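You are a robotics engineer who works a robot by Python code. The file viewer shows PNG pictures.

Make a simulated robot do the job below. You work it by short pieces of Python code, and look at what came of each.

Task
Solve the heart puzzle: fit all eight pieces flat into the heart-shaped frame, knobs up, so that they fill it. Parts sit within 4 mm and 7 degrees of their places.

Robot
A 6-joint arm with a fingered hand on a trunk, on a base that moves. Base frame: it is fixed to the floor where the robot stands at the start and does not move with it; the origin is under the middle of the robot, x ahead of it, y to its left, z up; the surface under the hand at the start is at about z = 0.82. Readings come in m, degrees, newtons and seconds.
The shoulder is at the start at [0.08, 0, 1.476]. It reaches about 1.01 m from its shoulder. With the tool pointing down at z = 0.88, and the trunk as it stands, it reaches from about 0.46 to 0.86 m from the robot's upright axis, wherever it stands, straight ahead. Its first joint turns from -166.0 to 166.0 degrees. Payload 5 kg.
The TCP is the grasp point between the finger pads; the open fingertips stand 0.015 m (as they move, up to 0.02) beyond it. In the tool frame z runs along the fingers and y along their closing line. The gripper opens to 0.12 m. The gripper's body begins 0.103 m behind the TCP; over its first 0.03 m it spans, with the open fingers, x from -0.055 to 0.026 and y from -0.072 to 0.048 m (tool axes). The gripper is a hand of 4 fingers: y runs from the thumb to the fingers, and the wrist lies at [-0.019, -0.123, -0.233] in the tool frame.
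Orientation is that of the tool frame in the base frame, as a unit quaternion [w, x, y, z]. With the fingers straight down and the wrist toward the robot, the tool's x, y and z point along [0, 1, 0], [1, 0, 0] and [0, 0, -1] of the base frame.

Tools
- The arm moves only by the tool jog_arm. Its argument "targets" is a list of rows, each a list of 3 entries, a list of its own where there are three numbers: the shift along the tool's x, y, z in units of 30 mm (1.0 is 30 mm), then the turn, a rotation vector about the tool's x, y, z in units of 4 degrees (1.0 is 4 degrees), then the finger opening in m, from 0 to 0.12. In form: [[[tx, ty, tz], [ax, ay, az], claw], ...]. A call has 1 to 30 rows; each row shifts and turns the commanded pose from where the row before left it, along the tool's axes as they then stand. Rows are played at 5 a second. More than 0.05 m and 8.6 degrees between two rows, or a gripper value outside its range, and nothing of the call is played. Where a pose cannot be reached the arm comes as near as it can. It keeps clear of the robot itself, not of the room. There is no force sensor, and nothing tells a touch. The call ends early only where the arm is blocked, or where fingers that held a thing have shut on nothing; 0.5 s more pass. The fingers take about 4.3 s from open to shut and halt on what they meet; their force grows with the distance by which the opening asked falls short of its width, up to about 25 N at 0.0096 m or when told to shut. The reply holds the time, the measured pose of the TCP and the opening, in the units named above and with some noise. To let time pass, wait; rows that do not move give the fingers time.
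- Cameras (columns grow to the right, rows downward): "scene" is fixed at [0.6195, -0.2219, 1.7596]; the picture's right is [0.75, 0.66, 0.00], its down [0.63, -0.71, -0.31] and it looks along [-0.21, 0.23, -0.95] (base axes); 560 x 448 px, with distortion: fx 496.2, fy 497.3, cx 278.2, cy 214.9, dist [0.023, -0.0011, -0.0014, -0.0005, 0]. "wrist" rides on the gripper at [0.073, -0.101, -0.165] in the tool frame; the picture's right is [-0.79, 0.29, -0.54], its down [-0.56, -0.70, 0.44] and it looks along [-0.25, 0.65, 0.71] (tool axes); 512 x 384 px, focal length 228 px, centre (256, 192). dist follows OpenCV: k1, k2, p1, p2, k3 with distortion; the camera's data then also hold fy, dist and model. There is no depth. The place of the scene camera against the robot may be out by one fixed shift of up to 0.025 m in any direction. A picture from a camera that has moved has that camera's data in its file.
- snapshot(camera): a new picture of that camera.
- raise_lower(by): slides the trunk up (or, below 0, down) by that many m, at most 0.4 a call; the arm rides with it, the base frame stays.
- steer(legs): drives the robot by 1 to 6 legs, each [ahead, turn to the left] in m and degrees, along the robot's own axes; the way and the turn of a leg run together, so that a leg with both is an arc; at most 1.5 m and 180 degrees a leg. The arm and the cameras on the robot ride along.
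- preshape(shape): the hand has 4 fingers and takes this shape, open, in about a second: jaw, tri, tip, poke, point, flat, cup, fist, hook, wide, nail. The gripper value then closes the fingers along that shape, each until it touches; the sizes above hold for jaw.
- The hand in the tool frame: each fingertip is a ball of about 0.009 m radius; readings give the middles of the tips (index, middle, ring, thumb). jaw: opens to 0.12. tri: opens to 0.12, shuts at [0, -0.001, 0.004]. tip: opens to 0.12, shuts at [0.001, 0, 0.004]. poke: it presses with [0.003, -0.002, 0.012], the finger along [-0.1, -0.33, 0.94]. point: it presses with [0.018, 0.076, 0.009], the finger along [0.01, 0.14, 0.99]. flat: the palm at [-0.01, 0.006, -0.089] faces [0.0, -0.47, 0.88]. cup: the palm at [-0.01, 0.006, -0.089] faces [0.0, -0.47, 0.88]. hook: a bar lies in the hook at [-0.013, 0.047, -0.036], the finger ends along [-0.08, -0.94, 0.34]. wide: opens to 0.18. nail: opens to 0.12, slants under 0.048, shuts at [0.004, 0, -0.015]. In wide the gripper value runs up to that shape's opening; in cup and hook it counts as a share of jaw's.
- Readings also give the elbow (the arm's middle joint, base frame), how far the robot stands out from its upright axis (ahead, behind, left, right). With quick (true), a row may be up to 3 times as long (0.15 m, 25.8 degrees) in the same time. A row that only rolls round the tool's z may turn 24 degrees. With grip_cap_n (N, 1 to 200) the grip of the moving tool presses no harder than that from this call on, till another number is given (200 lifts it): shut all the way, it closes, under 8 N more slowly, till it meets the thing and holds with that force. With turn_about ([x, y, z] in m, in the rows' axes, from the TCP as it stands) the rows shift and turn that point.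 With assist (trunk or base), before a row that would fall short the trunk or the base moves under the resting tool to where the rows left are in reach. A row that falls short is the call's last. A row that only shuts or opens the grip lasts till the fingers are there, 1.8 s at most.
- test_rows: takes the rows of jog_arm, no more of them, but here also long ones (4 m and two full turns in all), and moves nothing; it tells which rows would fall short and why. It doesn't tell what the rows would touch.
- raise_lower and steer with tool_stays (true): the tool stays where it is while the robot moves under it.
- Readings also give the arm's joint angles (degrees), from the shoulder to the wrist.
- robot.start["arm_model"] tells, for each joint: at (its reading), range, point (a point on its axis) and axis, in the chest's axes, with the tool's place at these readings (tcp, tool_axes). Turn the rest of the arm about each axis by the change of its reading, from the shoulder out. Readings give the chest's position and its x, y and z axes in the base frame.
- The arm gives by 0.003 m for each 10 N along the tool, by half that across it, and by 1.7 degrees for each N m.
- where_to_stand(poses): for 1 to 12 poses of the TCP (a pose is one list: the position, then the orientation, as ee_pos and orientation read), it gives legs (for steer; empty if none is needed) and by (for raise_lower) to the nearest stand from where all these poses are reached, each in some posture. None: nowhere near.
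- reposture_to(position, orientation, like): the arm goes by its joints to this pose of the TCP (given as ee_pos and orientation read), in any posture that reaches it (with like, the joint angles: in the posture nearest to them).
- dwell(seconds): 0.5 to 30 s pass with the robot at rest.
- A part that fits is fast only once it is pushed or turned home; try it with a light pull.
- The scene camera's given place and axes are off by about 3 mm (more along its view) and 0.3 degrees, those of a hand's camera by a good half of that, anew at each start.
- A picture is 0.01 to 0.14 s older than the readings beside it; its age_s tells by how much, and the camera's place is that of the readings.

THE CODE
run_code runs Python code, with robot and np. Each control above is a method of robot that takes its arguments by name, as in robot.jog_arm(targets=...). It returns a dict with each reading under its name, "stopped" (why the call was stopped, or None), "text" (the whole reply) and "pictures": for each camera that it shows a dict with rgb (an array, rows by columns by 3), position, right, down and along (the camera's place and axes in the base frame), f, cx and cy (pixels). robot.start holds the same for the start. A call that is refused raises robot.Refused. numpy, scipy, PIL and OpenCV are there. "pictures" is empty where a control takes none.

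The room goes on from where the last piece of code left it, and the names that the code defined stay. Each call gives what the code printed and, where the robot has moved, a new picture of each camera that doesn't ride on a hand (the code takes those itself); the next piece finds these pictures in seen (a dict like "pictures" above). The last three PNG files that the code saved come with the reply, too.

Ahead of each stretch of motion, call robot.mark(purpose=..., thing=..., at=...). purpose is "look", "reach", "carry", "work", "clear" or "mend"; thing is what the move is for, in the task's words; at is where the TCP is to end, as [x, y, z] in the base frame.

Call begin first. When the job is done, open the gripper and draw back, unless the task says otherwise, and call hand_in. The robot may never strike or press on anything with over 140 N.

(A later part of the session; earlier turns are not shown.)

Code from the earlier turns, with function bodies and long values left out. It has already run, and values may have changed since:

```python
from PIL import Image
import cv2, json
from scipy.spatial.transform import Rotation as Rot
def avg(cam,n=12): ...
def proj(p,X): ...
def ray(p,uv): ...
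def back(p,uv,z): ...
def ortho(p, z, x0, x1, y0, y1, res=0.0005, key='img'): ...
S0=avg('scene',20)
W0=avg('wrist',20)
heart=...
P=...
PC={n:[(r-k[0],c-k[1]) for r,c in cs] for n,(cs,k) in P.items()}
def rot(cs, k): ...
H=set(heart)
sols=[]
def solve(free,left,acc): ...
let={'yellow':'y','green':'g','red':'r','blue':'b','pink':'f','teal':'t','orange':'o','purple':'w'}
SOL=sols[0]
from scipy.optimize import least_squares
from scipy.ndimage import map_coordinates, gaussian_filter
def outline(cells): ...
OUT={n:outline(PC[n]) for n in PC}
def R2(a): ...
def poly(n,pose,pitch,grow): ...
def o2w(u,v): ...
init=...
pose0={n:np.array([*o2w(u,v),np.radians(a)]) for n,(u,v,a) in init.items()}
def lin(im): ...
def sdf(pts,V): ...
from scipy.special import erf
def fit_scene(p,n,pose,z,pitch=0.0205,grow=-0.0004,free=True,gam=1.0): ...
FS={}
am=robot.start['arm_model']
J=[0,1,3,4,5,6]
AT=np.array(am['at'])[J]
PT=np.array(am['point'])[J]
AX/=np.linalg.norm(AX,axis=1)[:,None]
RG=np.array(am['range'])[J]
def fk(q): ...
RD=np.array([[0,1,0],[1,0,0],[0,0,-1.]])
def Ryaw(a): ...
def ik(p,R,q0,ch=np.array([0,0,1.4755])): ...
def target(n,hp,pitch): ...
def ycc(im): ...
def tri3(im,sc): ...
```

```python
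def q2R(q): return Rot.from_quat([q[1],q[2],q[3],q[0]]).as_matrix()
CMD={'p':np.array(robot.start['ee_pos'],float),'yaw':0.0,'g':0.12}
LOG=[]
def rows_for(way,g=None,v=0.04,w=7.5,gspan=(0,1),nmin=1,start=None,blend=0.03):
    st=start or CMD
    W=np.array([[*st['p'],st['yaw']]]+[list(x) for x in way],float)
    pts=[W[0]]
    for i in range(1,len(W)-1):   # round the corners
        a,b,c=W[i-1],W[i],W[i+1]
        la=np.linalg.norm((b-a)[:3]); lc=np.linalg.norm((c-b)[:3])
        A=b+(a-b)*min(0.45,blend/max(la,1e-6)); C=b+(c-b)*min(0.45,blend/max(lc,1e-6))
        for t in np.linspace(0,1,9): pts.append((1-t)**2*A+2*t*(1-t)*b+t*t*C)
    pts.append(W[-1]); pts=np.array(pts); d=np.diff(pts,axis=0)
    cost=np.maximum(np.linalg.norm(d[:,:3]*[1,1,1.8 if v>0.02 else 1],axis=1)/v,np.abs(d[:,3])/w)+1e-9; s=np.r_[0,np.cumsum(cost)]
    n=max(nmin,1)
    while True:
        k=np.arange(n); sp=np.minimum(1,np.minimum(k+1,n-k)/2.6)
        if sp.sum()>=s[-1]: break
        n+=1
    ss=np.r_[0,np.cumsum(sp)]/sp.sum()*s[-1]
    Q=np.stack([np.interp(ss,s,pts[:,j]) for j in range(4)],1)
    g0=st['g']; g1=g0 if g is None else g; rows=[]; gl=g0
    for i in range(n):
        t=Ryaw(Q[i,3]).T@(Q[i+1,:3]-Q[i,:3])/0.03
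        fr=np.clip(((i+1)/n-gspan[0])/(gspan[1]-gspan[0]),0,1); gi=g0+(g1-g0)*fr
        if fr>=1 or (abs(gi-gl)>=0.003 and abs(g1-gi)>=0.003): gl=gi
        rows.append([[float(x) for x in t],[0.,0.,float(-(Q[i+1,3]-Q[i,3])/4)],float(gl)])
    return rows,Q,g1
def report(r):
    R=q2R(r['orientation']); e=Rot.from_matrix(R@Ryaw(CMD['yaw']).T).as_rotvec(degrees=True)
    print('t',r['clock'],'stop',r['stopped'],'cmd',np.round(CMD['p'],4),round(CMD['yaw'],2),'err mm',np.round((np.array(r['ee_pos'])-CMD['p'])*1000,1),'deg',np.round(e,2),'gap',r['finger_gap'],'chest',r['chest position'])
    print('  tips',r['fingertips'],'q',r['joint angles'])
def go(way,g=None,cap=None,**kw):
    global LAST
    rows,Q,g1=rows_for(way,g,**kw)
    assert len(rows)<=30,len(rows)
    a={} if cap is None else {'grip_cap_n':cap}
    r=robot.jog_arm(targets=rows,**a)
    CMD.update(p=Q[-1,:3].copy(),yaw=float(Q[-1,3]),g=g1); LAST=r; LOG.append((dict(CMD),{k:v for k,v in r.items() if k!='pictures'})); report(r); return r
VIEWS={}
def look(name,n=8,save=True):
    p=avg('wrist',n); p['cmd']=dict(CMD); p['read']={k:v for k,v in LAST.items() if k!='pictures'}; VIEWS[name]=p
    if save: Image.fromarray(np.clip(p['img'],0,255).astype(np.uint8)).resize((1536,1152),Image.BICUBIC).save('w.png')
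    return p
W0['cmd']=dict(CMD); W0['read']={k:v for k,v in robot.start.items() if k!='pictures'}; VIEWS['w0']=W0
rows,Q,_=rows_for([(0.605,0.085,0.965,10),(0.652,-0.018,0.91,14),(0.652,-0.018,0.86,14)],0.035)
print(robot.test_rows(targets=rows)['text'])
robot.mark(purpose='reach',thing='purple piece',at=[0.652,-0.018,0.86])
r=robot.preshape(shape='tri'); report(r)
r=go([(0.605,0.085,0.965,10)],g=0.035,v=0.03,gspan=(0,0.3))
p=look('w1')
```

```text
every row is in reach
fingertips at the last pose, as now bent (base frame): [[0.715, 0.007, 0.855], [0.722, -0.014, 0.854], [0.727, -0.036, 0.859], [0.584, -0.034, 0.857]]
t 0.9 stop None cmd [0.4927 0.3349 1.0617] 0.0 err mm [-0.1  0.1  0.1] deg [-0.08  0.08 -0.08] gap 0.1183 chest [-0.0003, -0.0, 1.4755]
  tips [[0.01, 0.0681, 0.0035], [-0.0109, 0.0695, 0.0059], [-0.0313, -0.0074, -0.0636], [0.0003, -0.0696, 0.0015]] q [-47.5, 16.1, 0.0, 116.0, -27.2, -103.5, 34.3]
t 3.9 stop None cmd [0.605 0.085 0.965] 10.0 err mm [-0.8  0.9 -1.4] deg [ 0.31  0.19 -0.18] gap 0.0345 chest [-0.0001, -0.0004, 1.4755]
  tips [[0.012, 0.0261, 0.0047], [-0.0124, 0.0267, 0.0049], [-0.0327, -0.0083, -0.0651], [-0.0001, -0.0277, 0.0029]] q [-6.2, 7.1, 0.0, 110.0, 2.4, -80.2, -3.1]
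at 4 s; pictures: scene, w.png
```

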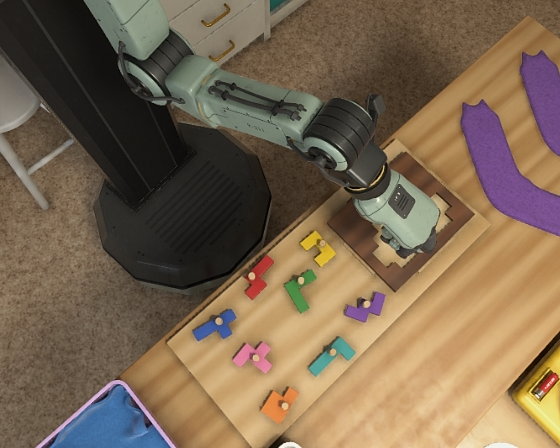

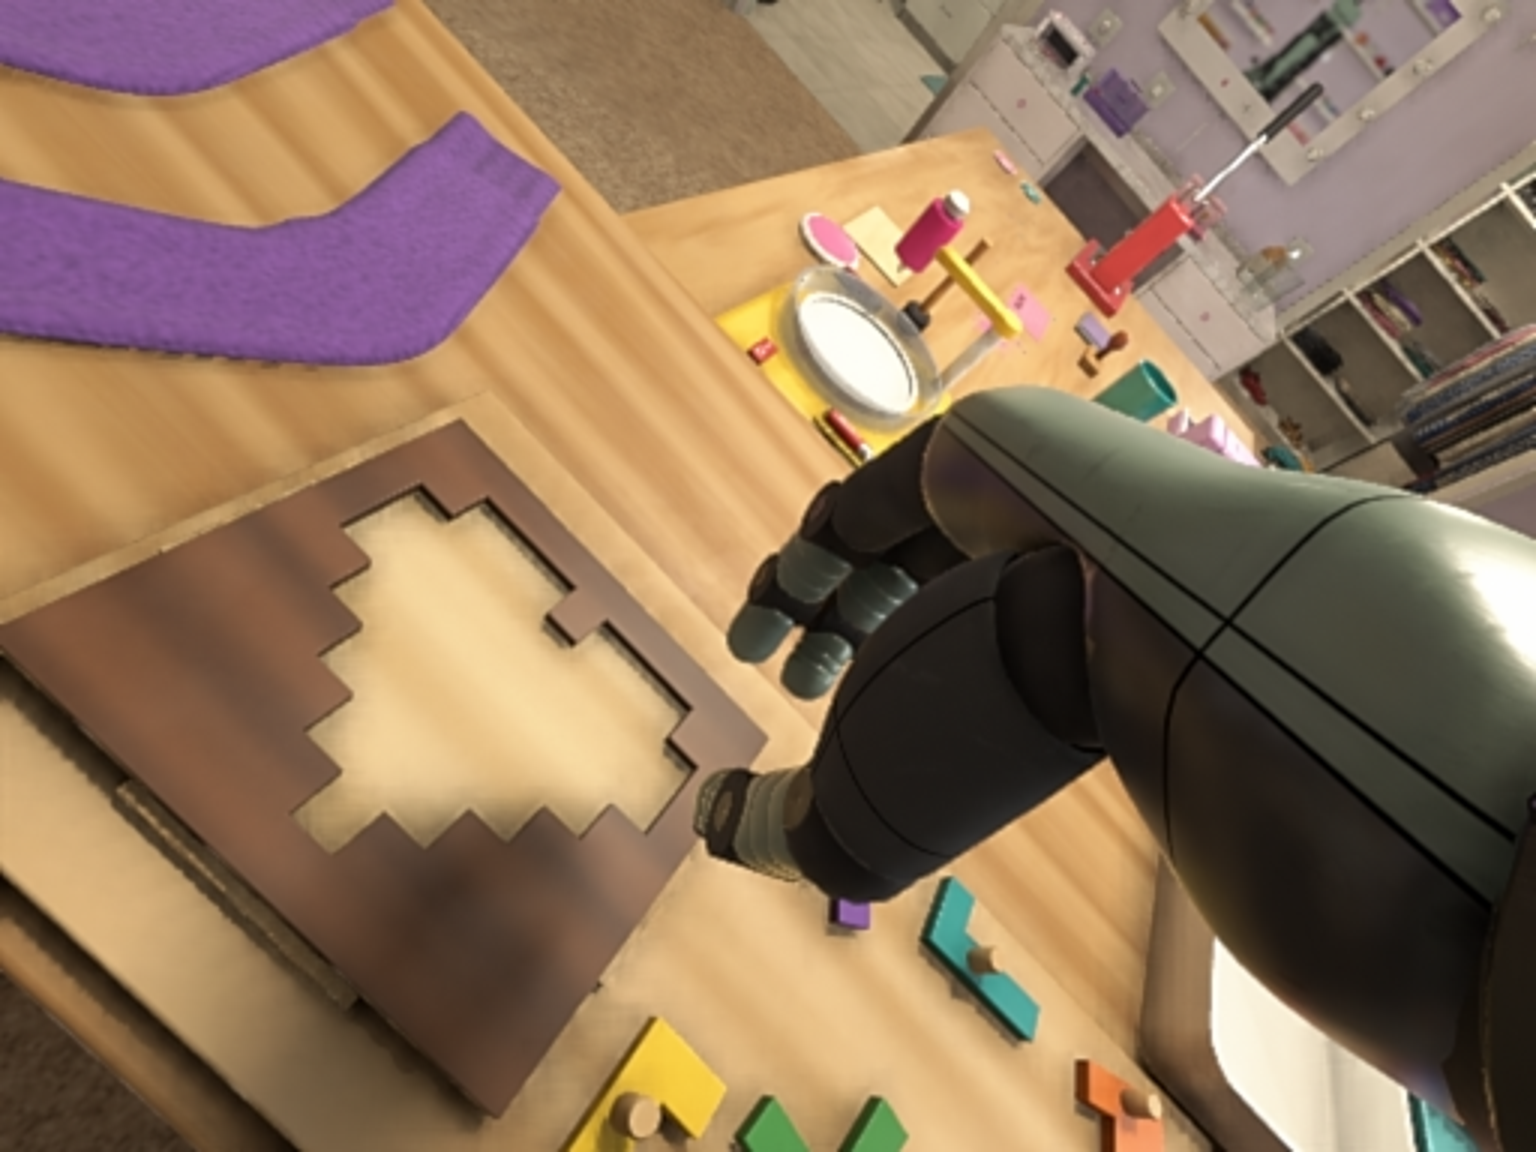

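```python
def camR(p): return np.stack([p['right'],p['down'],p['along']],1)
for k,p in VIEWS.items():
    R=q2R(p['read']['orientation']); print(k,np.round(R.T@(p['position']-p['read']['ee_pos'])*1000,2),np.round(Rot.from_matrix(R.T@camR(p)).as_rotvec(degrees=True),2))
def rv(v): return cv2.Rodrigues(np.asarray(v,float))[0]
def ortho_R(M): u,s,vt=np.linalg.svd(M); return u@vt
def mkcam(p,d):
    R=ortho_R(camR(p)); q={k:p[k] for k in ('f','cx','cy','fy','dist','img') if k in p}
    q['cx']=p['cx']-0.5; q['cy']=p['cy']-0.5
    q['position']=p['position']+R@d[:3]; R=R@rv(d[3:]); q['right'],q['down'],q['along']=R.T; return q
VIEWS['s0']=S0
def cam(X,v):
    if v[0]=='s': return mkcam(VIEWS[v],X['scene'])
    return mkcam(VIEWS[v],X['mount']+X.get('n_'+v,np.zeros(6)))
def shape3(X,o,v=None):
    # top outline, ordered so that material is on the left
    a=X['pitch'][0]
    if o=='heart': V=poly('heart',X['heart'],a,X['gh'][0])[::-1]; z=X['zf'][0]
    elif o=='outer':
        h=X['outer']; V=np.array([[-h[0],-h[1]],[h[0],-h[1]],[h[0],h[1]],[-h[0],h[1]]])@R2(X['heart'][2]).T+X['heart'][:2]; z=X['zf'][0]
    else:
        n=o.split('_')[0]; x=X[o]
        if len(x)==6:
            V=poly(n,np.zeros(3),a,X['gp'][0]); V=np.c_[V,np.zeros(len(V))]
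            return V@(rv([x[4],x[5],0])@rv([0,0,x[2]])).T+[x[0],x[1],x[3]]
        V=poly(n,x,a,X['gp'][0]); z=X['zp'][0] if '_' not in o else X['zi'][0]
    return np.c_[V,np.full(len(V),z)]
def knobpos(X,o):
    x=X[o]; return np.array([x[0],x[1],x[3] if len(x)==6 else (X['zp'][0] if '_' not in o else X['zi'][0])])
KH=0.02; KR=0.0065; TH=0.008
def knobmask(X,c,objs,shape):
    m=np.zeros(shape,np.uint8); t=np.linspace(0,6.283,20)
    for o in objs:
        if o in('heart','outer'): continue
        b=knobpos(X,o); ring=np.c_[np.cos(t),np.sin(t),0*t]*KR
        pts=np.r_[b+ring,b+ring+[0,0,KH]]
        if ((pts-c['position'])@c['along']).min()<0.03: continue
        cv2.fillConvexPoly(m,cv2.convexHull(np.round(proj(c,pts)).astype(np.int32)),1)
    return cv2.dilate(m,np.ones((5,5),np.uint8))
HM={}
def pm(pts,sc):
    m=np.zeros((384,512),np.uint8); cv2.fillPoly(m,[np.round(np.array(pts)/sc).astype(np.int32)],1); return cv2.dilate(m,np.ones((7,7),np.uint8))
HM['w0']=pm([(515,370),(560,315),(650,255),(1024,340),(1024,740),(870,700),(800,620),(735,505),(640,578),(545,635),(450,690),(418,680),(420,635),(455,578),(505,545),(545,470),(570,420)],2)
HM['w1']=pm([(725,640),(760,560),(830,480),(980,385),(1536,530),(1536,1152),(1470,1152),(1300,1030),(1180,890),(1105,760),(880,900),(790,885),(705,855),(692,800),(720,768),(805,765),(825,705),(780,690)],3)
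def measure(X,v,objs,rng=2.5,allobjs=None,step=1.5,thr=4.0):
    p=VIEWS[v]; c=cam(X,v)
    if 'Y' not in p: p['Y']=ycc(p['img'])[...,0].astype(float)
    Y=p['Y']; m=knobmask(X,c,allobjs or objs,Y.shape)
    if v in HM: m=m|HM[v]
    out={}; ts=np.arange(-rng-1,rng+1.01,0.125)
    for o in objs:
        V=shape3(X,o); B=np.roll(V,-1,0); rec=[]
        mo=m|OCC(X,c,v,o,Y.shape)
        for i,(a,b) in enumerate(zip(V,B)):
            if min((a-c['position'])@c['along'],(b-c['position'])@c['along'])<0.03: continue
            L=np.linalg.norm(proj(c,a)-proj(c,b))
            if L<5: continue
            k=max(1,int(min(L-4,150)/step)); s=(2+(np.arange(k)+.5)/k*(L-4))/L
            Pw=a+s[:,None]*(b-a); uv=proj(c,Pw); tg=proj(c,Pw+(b-a)*1e-3)-uv; tg/=np.linalg.norm(tg,axis=1)[:,None]
            nw=np.cross(b-a,[0,0,1]); nw/=np.linalg.norm(nw)
            nn=np.c_[tg[:,1],-tg[:,0]]; nn*=np.sign(((proj(c,Pw+nw*1e-4)-uv)*nn).sum(1))[:,None]
            side=((proj(c,Pw-[0,0,TH])-uv)*nn).sum(1)
            ok=(uv[:,0]>4)&(uv[:,0]<Y.shape[1]-5)&(uv[:,1]>4)&(uv[:,1]<Y.shape[0]-5)
            ok[ok]=mo[np.round(uv[ok,1]).astype(int),np.round(uv[ok,0]).astype(int)]==0
            if not ok.any(): continue
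            s,uv,tg,nn,side=s[ok],uv[ok],tg[ok],nn[ok],side[ok]
            G=uv[:,None,None,:]+ts[None,:,None,None]*nn[:,None,None,:]+np.array([-.7,0,.7])[None,None,:,None]*tg[:,None,None,:]
            if 'Ys' not in p:
                from scipy.ndimage import spline_filter; p['Ys']=spline_filter(Y)
            pr=map_coordinates(p['Ys'],[G[...,1],G[...,0]],order=3,prefilter=False,mode='mirror').mean(2)
            g=pr[:,8:]-pr[:,:-8]; tt=ts[4:-4]
            for j in range(len(s)):
                if -0.0<side[j]<1.3: continue
                gg=-g[j] if side[j]>0 else np.abs(g[j])
                pk=np.where((gg[1:-1]>gg[:-2])&(gg[1:-1]>=gg[2:])&(gg[1:-1]>thr))[0]+1
                if not len(pk): continue
                q=pk[np.argmax(gg[pk]*np.exp(-tt[pk]**2/(2*(rng*0.6)**2)))]
                d=tt[q]+0.125*0.5*(gg[q-1]-gg[q+1])/(gg[q-1]-2*gg[q]+gg[q+1])
                wt=min(1,gg[q]/12)
                if v[0]=='s' and nw[0]<-0.45: wt*=0.25
                rec.append([i,s[j],*(uv[j]+d*nn[j]),*nn[j],wt,side[j],g[j][q]])
        if rec: out[o]=np.array(rec)
    return out
OCC=lambda X,c,v,o,shape: np.zeros(shape,np.uint8)
def resid(X,v,o,rec,c=None):
    c=c or cam(X,v); V=shape3(X,o); i=rec[:,0].astype(int); A=V[i]; B=np.roll(V,-1,0)[i]
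    e=((proj(c,A+rec[:,1:2]*(B-A))-rec[:,2:4])*rec[:,4:6]).sum(1)
    return e+X['bias'][0 if v[0]=='s' else 1]*np.sign(rec[:,8])
PRI={'scene':[.012]*3+[np.radians(.3)]*3,'mount':[.0018]*3+[np.radians(.2)]*3,'n_':[.0003]*3+[np.radians(.08)]*3,'bias':[.2,.2]}
EXTRA=[]
def bundle(X,M,keys,show=False,extra=None):
    sz=[len(X[k]) for k in keys]; x0=np.concatenate([X[k] for k in keys])
    def un(x):
        Z=dict(X); i=0
        for k,s in zip(keys,sz): Z[k]=x[i:i+s]; i+=s
        return Z
    def f(x):
        Z=un(x); r=[]
        for v,mm in M.items():
            c=cam(Z,v)
            for o,rec in mm.items():
                e=resid(Z,v,o,rec,c); e=np.sign(e)*0.3*np.sqrt(np.log1p((e/0.3)**2)); r.append(e*rec[:,6]/0.4)
        for k in keys:
            pr=PRI.get('n_' if k.startswith('n_') else k)
            if pr is not None: r.append(Z[k]/pr)
        r.append((x-x0)/0.2)
        if extra: r.append(extra(Z))
        return np.concatenate(r)
    r=least_squares(f,x0,x_scale='jac',method='lm',max_nfev=40*len(x0)); Z=un(r.x)
    sd=un(np.sqrt(np.diag(np.linalg.inv(r.jac.T@r.jac))))
    if show:
        for k in keys: print(k,np.round(Z[k]*1000,2),'+-',np.round(sd[k]*1000,2))
    return Z
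def draw(X,v,objs,M=None,box=None,sc=3,fn='d.png'):
    im=np.clip(VIEWS[v]['img'],0,255).astype(np.uint8); c=cam(X,v)
    x0,y0,x1,y1=box or (0,0,im.shape[1],im.shape[0])
    im=cv2.resize(im[y0:y1,x0:x1],None,fx=sc,fy=sc,interpolation=cv2.INTER_CUBIC)
    T=lambda uv:np.round(((uv-[x0,y0]+.5)*sc-.5)*16).astype(np.int32)
    for o in objs:
        V=shape3(X,o)
        if ((V-c['position'])@c['along']).min()>0.03: cv2.polylines(im,[T(proj(c,V))],True,(0,255,255),1,cv2.LINE_AA,4)
    if M:
        for o,rec in M.items():
            for q in T(rec[:,2:4]): cv2.circle(im,tuple(int(a) for a in q),16,(255,0,0),-1,cv2.LINE_AA,4)
    if fn: Image.fromarray(im).save(fn)
    return im
X={'pitch':np.array([0.0203]),'gh':np.array([0.0003]),'gp':np.array([-0.0004]),'zf':np.array([0.842]),'zp':np.array([0.839]),'zi':np.array([0.843]),'outer':np.array([0.093,0.113]),'scene':np.zeros(6),'mount':np.zeros(6),'heart':pose0['heart'].copy(),'bias':np.zeros(2),'n_w0':np.zeros(6),'n_w1':np.zeros(6)}
for n in PC: X[n]=FS[n][:3].copy()
# coarse start from hand-picked outer frame corners: order (-x,-y),(+x,-y),(+x,+y),(-x,+y)
C={'s0':{0:(320+58/8,140+655/8),1:(320+605/8,140+1208/8),2:(320+1240/8,140+594/8),3:(320+688/8,140+93/8)},
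   'w1':{0:(498/3,1115/3),1:(767/3,738/3),2:(462/3,418/3)},'w0':{0:(622/2,685/2),2:(515/2,417/2),3:(440/2,560/2)}}
def ex(Z):
    V=shape3(Z,'outer'); r=[proj(cam(Z,v),V[i])-np.array(uv)+.5 for v in C for i,uv in C[v].items()]
    return np.concatenate(r)/0.7
X=bundle(X,{},['heart','outer','zf','scene','mount'],True,ex)
X['zp']=X['zf']-0.003
for n in PC: X[n][:2]=back(cam(X,'s0'),proj(S0,[*FS[n][:2],0.84]),X['zp'][0])[:2]
ALL=['heart','outer']+list(PC)
draw(X,'w1',ALL,fn='a.png'); draw(X,'w0',ALL,box=(190,180,430,384),sc=5,fn='b.png'); draw(X,'s0',ALL,box=(170,130,500,440),sc=4,fn='c.png');
```

```text
w0 [  74.32 -102.24 -165.86] [-34.68  48.13 140.58]
w1 [  72.2  -102.34 -165.14] [-35.06  48.16 140.62]
heart [ 603.64  155.21 -102.55] +- [1.99 2.02 3.37]
outer [ 90.05 109.92] +- [0.59 0.6 ]
zf [842.48] +- [2.67]
scene [ 2.79  3.73  5.86 -0.65 -0.97 -1.8 ] +- [4.96 4.98 5.88 4.73 4.7  3.99]
mount [-0.08 -0.04 -0.25  0.51 -0.27  0.41] +- [1.75 1.78 1.77 2.88 3.08 2.92]
at 4 s; pictures: a.png, b.png, c.png
```

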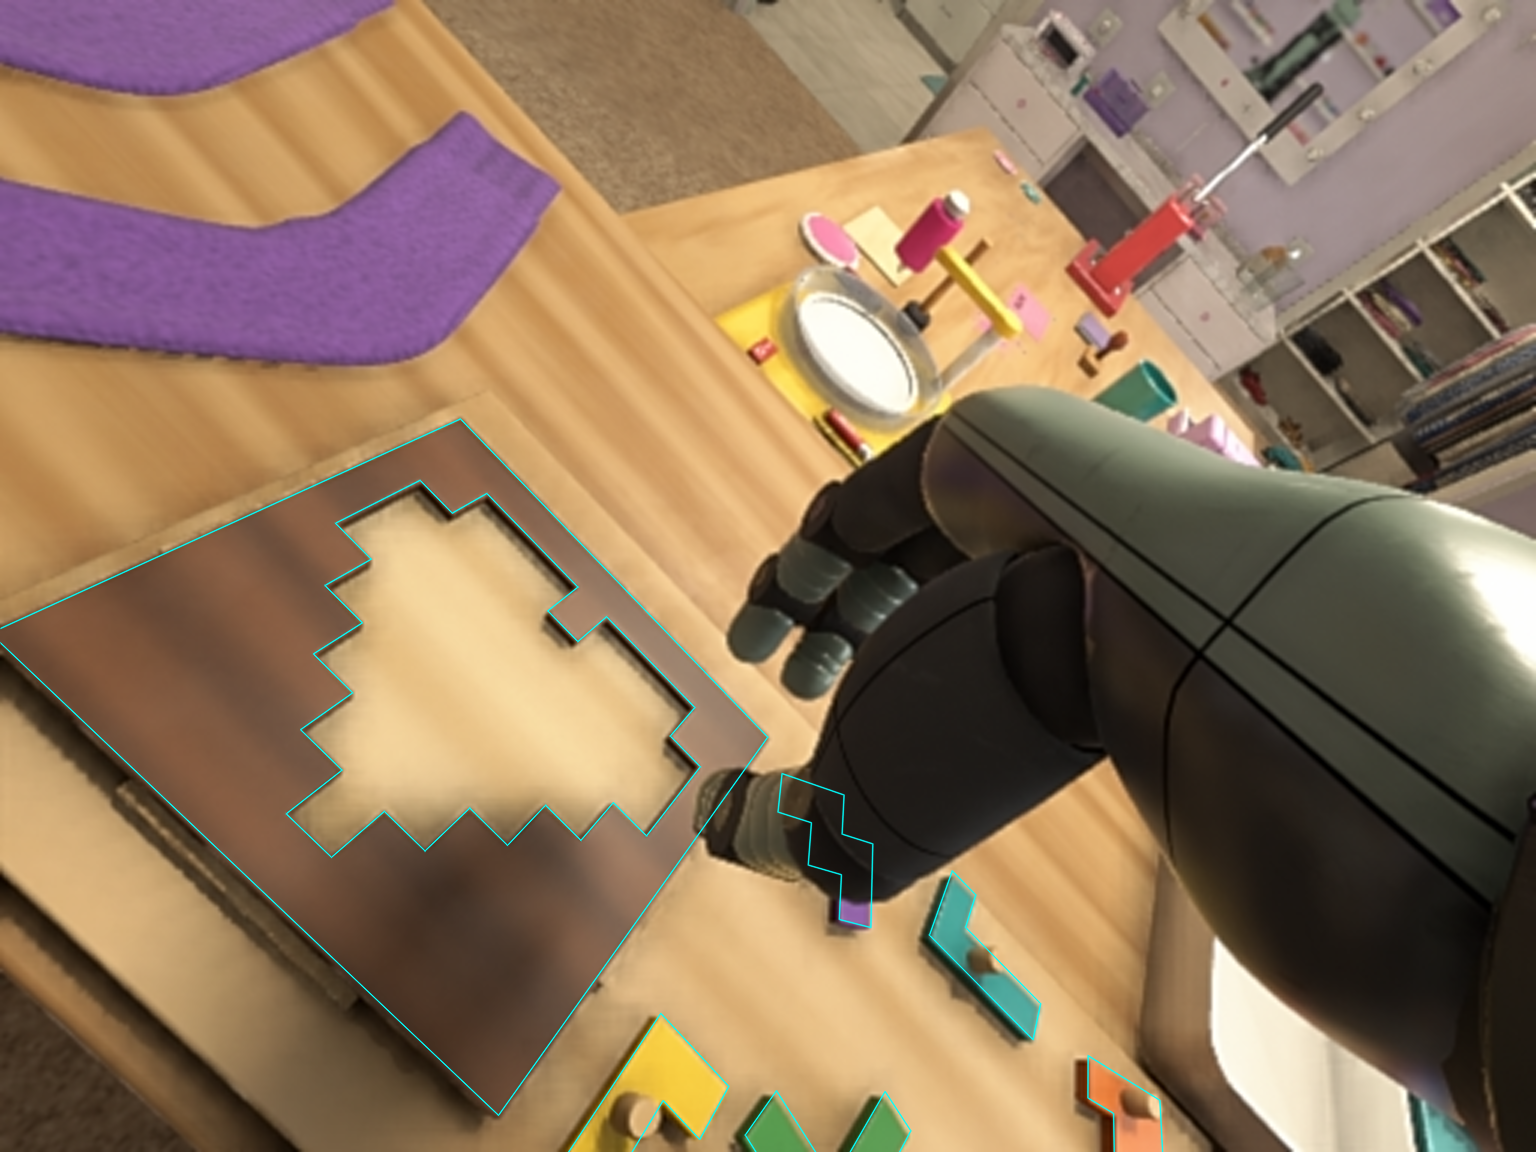

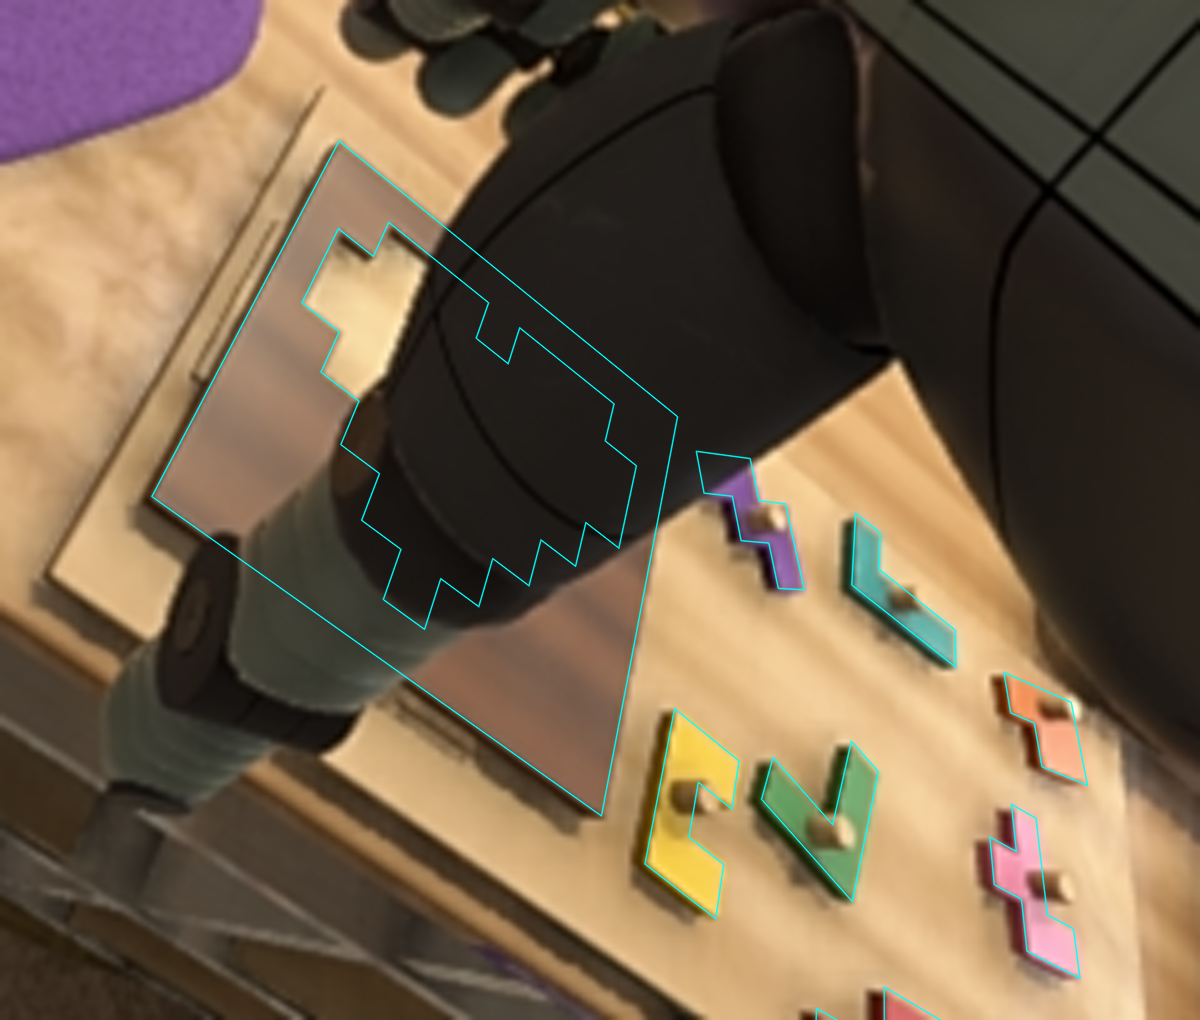

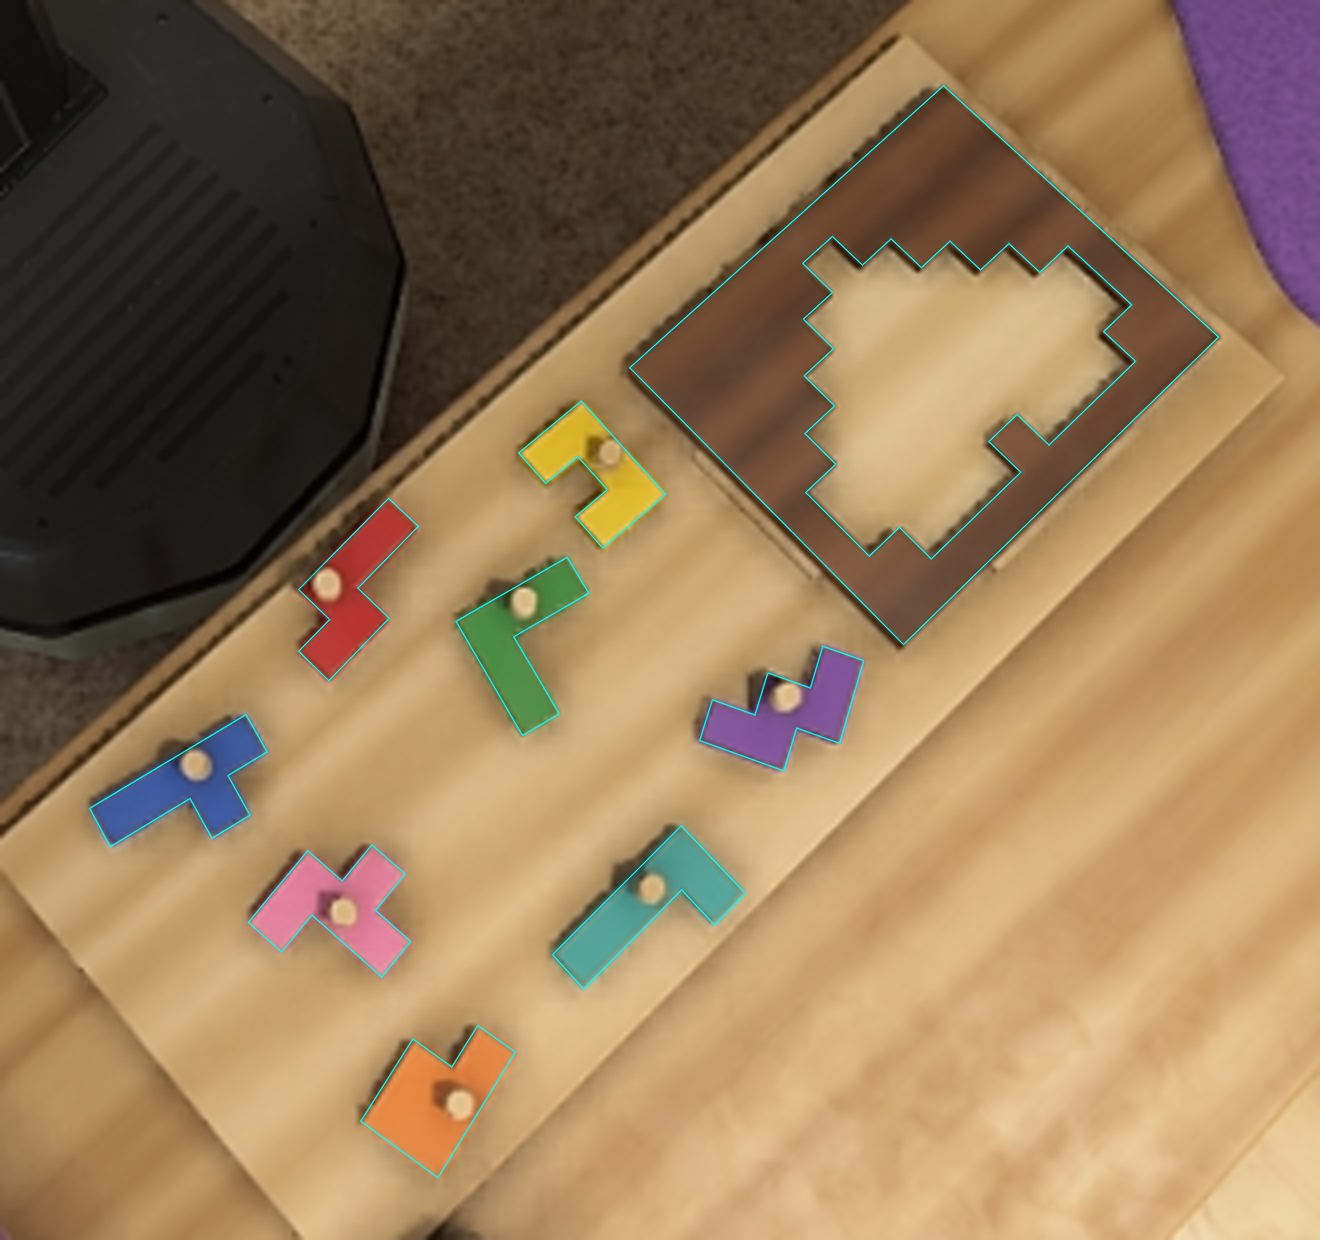

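```python
old=VIEWS['w1']; p=look('w1',12,False)
print(old['position'],p['position'],old['along'],p['along'],old['right'],p['right'],np.abs(old['img']-p['img']).mean())
for k in ('w0','w1'):
    p=VIEWS[k]; R=Ryaw(p['cmd']['yaw']); print(k,np.round(R.T@(p['position']-p['cmd']['p'])*1000,2),np.round(Rot.from_matrix(R.T@camR(p)).as_rotvec(degrees=True),2))
X['pitch'][0]=0.02; X['gh'][0]=0; X['zp'][0]=0.838; TH=0.007
vis={'s0':ALL,'w0':['heart','outer','yellow','green','pink','teal','orange','purple'],'w1':['heart','outer','yellow','green','teal','orange','purple']}
keys=['pitch','gh','gp','zf','zp','outer','scene','mount','heart','bias','n_w0','n_w1']+list(PC)
import time; t0=time.time()
for it in range(3):
    M={v:measure(X,v,vis[v],rng=2.0 if it==0 else 1.25) for v in vis}
    X=bundle(X,M,keys,show=it==2)
print(time.time()-t0)
for v in M: print(v,{o:(len(r),round(float(np.std(resid(X,v,o,r))),2)) for o,r in M[v].items()})
draw(X,'w1',ALL,M['w1'],box=(0,120,420,384),sc=4,fn='a.png');  draw(X,'s0',ALL,M['s0'],box=(170,130,500,440),sc=4,fn='c.png');
```

```text
[0.4916 0.1387 1.1294] [0.4916 0.1387 1.1294] [ 0.6851 -0.1357 -0.7156] [ 0.6851 -0.1357 -0.7156] [ 0.4175 -0.7319  0.5385] [ 0.4175 -0.7319  0.5385] 1.4560116661919489
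w0 [  74.7 -101.9 -165.9] [-34.79  47.98 140.63]
w1 [  72.58 -102.35 -164.4 ] [-34.72  48.1  140.99]
pitch [20.08] +- [0.05]
gh [0.02] +- [0.07]
gp [-0.49] +- [0.06]
zf [844.61] +- [1.94]
zp [841.62] +- [1.97]
outer [ 90.36 110.31] +- [0.22 0.25]
scene [1.08 7.73 9.19 5.43 1.78 0.5 ] +- [3.28 3.3  2.87 2.93 3.03 2.3 ]
mount [ 0.12 -0.01 -0.26  1.9   0.31  1.44] +- [1.74 1.77 1.76 1.53 1.59 1.85]
heart [ 603.29  155.19 -104.02] +- [1.74 1.75 2.3 ]
bias [ 99.93 -82.02] +- [53.53 43.95]
n_w0 [-0.02  0.01 -0.01 -0.24  0.54  0.41] +- [0.29 0.29 0.29 1.11 1.05 1.03]
n_w1 [ 0.02 -0.01  0.    0.54 -0.49 -0.18] +- [0.29 0.29 0.29 1.14 1.07 1.02]
yellow [ 523.91   15.16 -144.05] +- [1.85 1.87 5.05]
green [ 538.38  -64.39 -318.45] +- [1.89 1.97 4.59]
red [ 465.74 -117.97  -33.22] +- [ 2.19  2.1  21.18]
blue [ 477.02 -216.46 -302.2 ] +- [ 2.3   2.27 21.21]
pink [ 568.67 -219.36   26.89] +- [2.09 2.2  8.56]
teal [ 662.31 -122.55  -92.71] +- [1.89 2.04 4.87]
orange [ 657.2  -244.07  149.68] +- [ 2.03  2.26 12.74]
purple [654.67 -18.51 381.35] +- [1.82 1.91 8.93]
4.421370267868042
s0 {'heart': (80, 0.13), 'outer': (194, 0.25), 'yellow': (24, 0.08), 'green': (27, 0.31), 'red': (24, 0.08), 'blue': (27, 0.19), 'pink': (41, 0.13), 'teal': (31, 0.1), 'orange': (31, 0.5), 'purple': (23, 0.1)}
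w0 {'heart': (21, 0.21), 'outer': (71, 0.1), 'yellow': (34, 0.11), 'green': (33, 0.1), 'pink': (17, 0.32), 'teal': (21, 0.1), 'orange': (11, 0.16), 'purple': (7, 0.1)}
w1 {'heart': (212, 0.12), 'outer': (260, 0.08), 'yellow': (63, 0.08), 'green': (36, 0.07), 'teal': (57, 0.09), 'orange': (21, 0.16), 'purple': (4, 0.07)}
at 4 s; pictures: a.png, c.png
```

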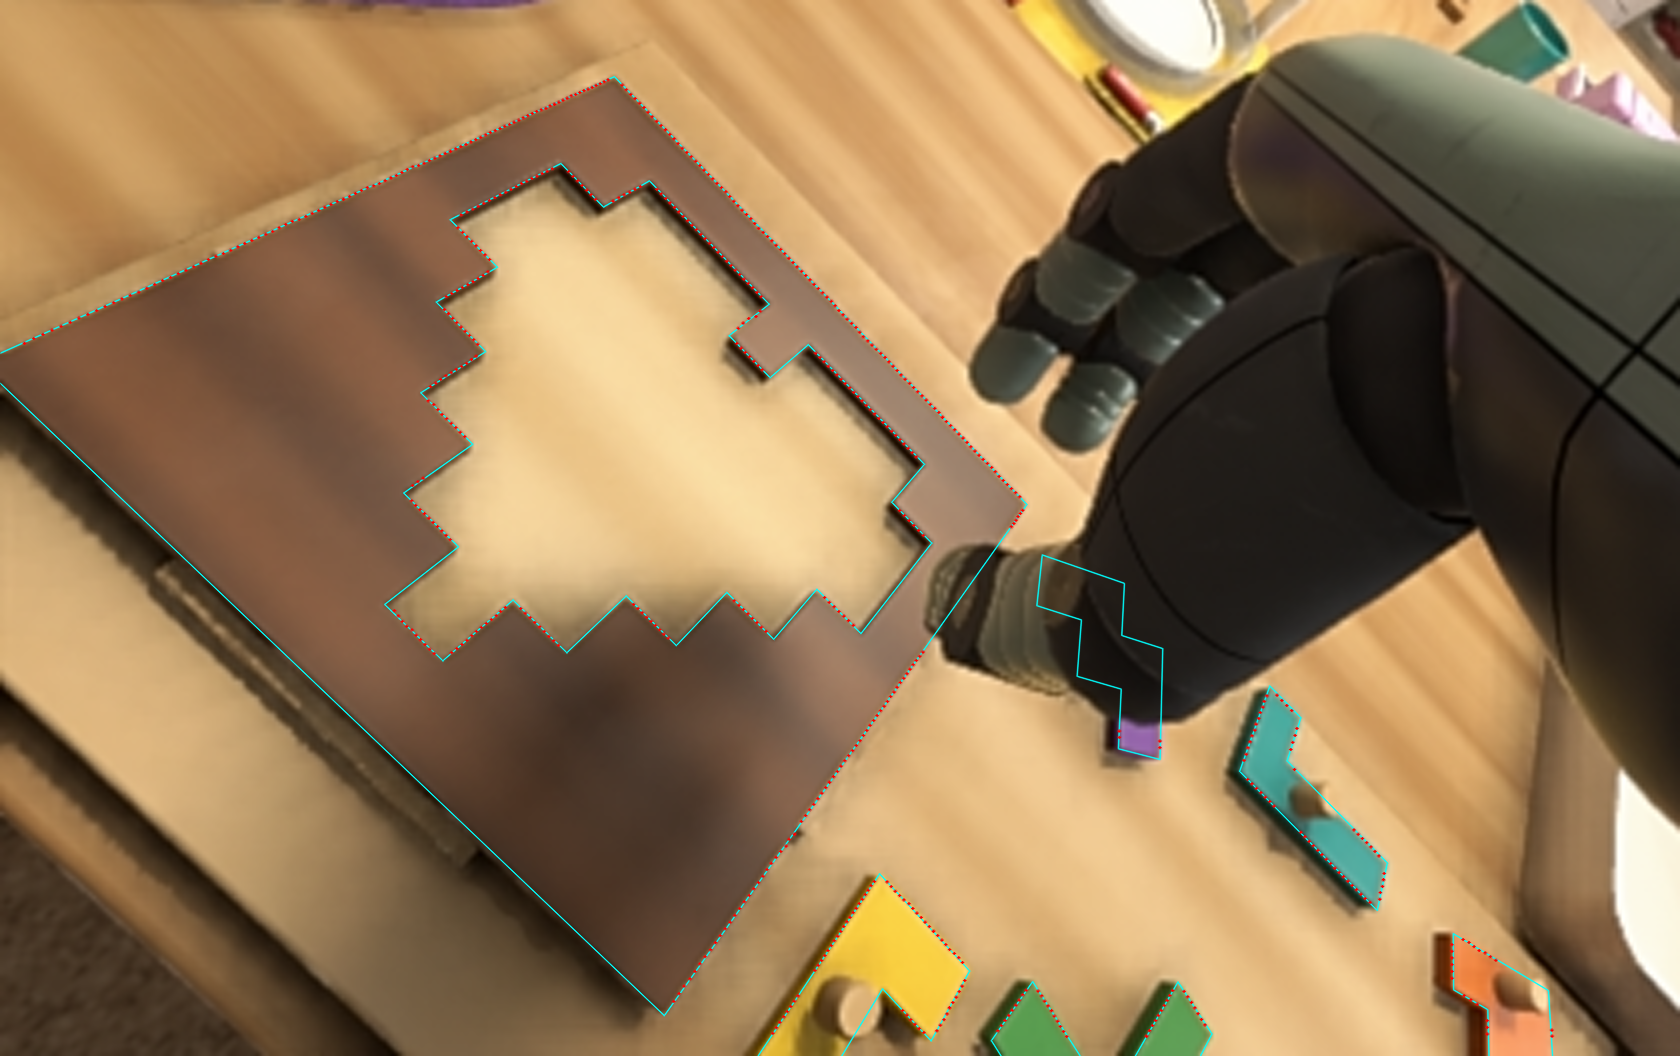

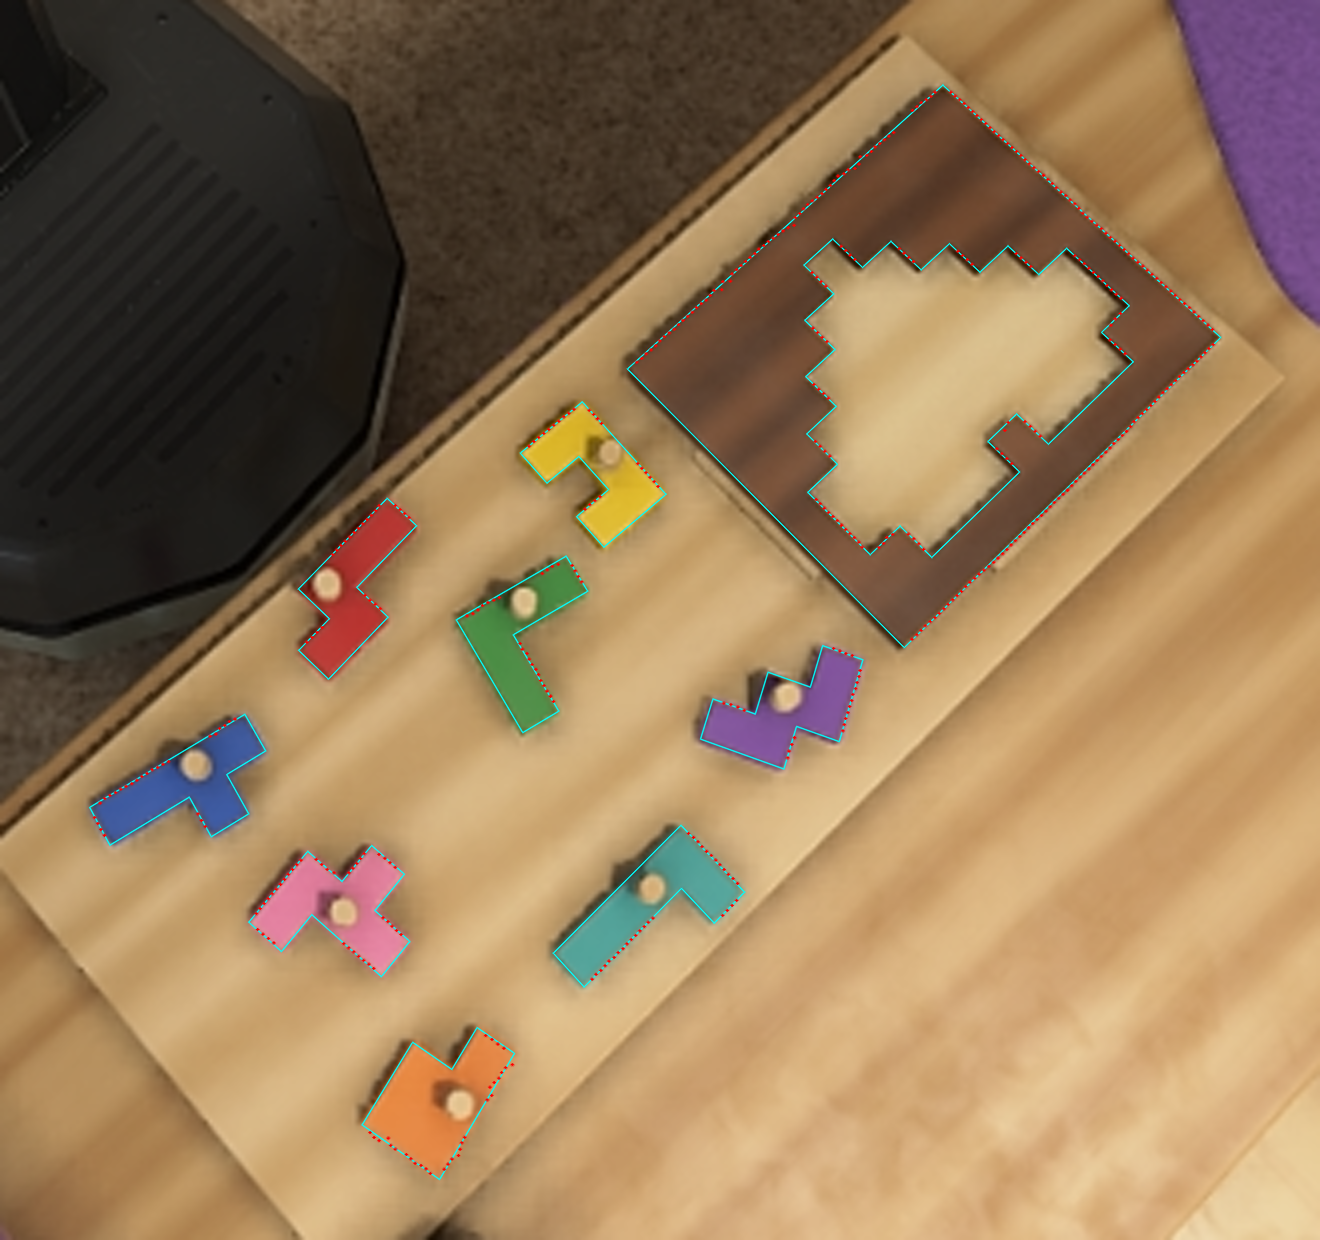

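```python
def crop(v,box,sc):
    x0,y0,x1,y1=box
    return cv2.resize(np.clip(VIEWS[v]['img'],0,255).astype(np.uint8)[y0:y1,x0:x1],None,fx=sc,fy=sc,interpolation=cv2.INTER_CUBIC)
def pl(im,c,Pw,box,sc,col,closed=True):
    cv2.polylines(im,[np.round(((proj(c,Pw)-box[:2]+.5)*sc-.5)*16).astype(np.int32)],closed,col,1,cv2.LINE_AA,4)
tt_=np.linspace(0,6.283,40); ring=np.c_[np.cos(tt_),np.sin(tt_),0*tt_]
def ball(c,ctr,r):
    d=ctr-c['position']; d/=np.linalg.norm(d); a=np.cross(d,[0,0,1]); a/=np.linalg.norm(a); b=np.cross(d,a)
    return ctr+r*(np.outer(np.cos(tt_),a)+np.outer(np.sin(tt_),b))
c=cam(X,'w1'); box=(185,330,275,384); a=crop('w1',box,14); b=knobpos(X,'yellow')
for h in (0,0.02): pl(a,c,b+ring*0.0065+[0,0,h],box,14,(0,0,255))
c0=cam(X,'w0'); box=(310,315,400,369); a2=crop('w0',box,14)
for n in ('yellow','green'):
    b=knobpos(X,n)
    for h in (0,0.02): pl(a2,c0,b+ring*0.0065+[0,0,h],box,14,(0,0,255))
    pl(a2,c0,shape3(X,n)-[0,0,0.008],box,14,(255,0,0))
Image.fromarray(np.vstack([a,a2])).save('a.png')
box=(150,150,310,310); a=crop('w1',box,8); rd=VIEWS['w1']['read']; R=q2R(rd['orientation'])
for t in rd['fingertips']: pl(a,c,ball(c,rd['ee_pos']+R@t,0.009),box,8,(255,0,0))
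pl(a,c,shape3(X,'heart')-[0,0,0.006],box,8,(0,0,255))
Image.fromarray(a).save('b.png')
def zprof(v,o,i,zs=np.arange(-0.002,0.0141,0.001)):
    V=shape3(X,o); a,b=V[i],V[(i+1)%len(V)]; s=np.linspace(.25,.75,15)[:,None]; c=cam(X,v); out=[]
    for z in zs:
        uv=proj(c,a+s*(b-a)-[0,0,z]); out.append(map_coordinates(VIEWS[v]['Y'],[uv[:,1],uv[:,0]],order=3).mean())
    return np.round(out).astype(int)
for v,o in (('w1','heart'),('w1','orange'),('w1','teal'),('w0','yellow'),('w0','outer')):
    r=M[v][o]
    for i in sorted(set(r[r[:,7]>2,0].astype(int))): print(v,o,i,zprof(v,o,i))
```

```text
w1 heart 8 [102  94  82  69  58  55  61  77  99 125 148 164 172 175 175 174 174]
w1 heart 9 [106  90  67  43  25  17  21  34  52  70  83  89  91  91  94 102 117]
w1 heart 11 [120 103  80  54  34  24  27  42  63  85 103 113 117 119 126 138 155]
w1 heart 13 [136 116  87  58  36  27  31  45  64  83  97 103 103 102 105 115 131]
w1 heart 15 [143 123  95  63  36  22  25  42  66  91 110 120 122 123 126 136 151]
w1 heart 17 [142 121  92  60  34  21  22  34  52  71  85  93  94  92  93  98 109]
w1 orange 2 [166 161 138  97  65  54  55  57  55  57  75 108 148 176 179 173 172]
w1 orange 4 [159 160 130  80  50  36  39  43  40  39  50  72  98 116 127 134 139]
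w1 teal 4 [148 132 105  79  61  52  50  53  64  84 112 141 161 169 169 167 166]
w1 teal 5 [114  98  77  57  42  34  31  31  35  43  55  70  82  89  91  91  92]
w0 yellow 6 [176 158 130 100  78  64  59  60  66  78  95 115 133 144 148 147 145]
at 4 s; pictures: a.png, b.png
```

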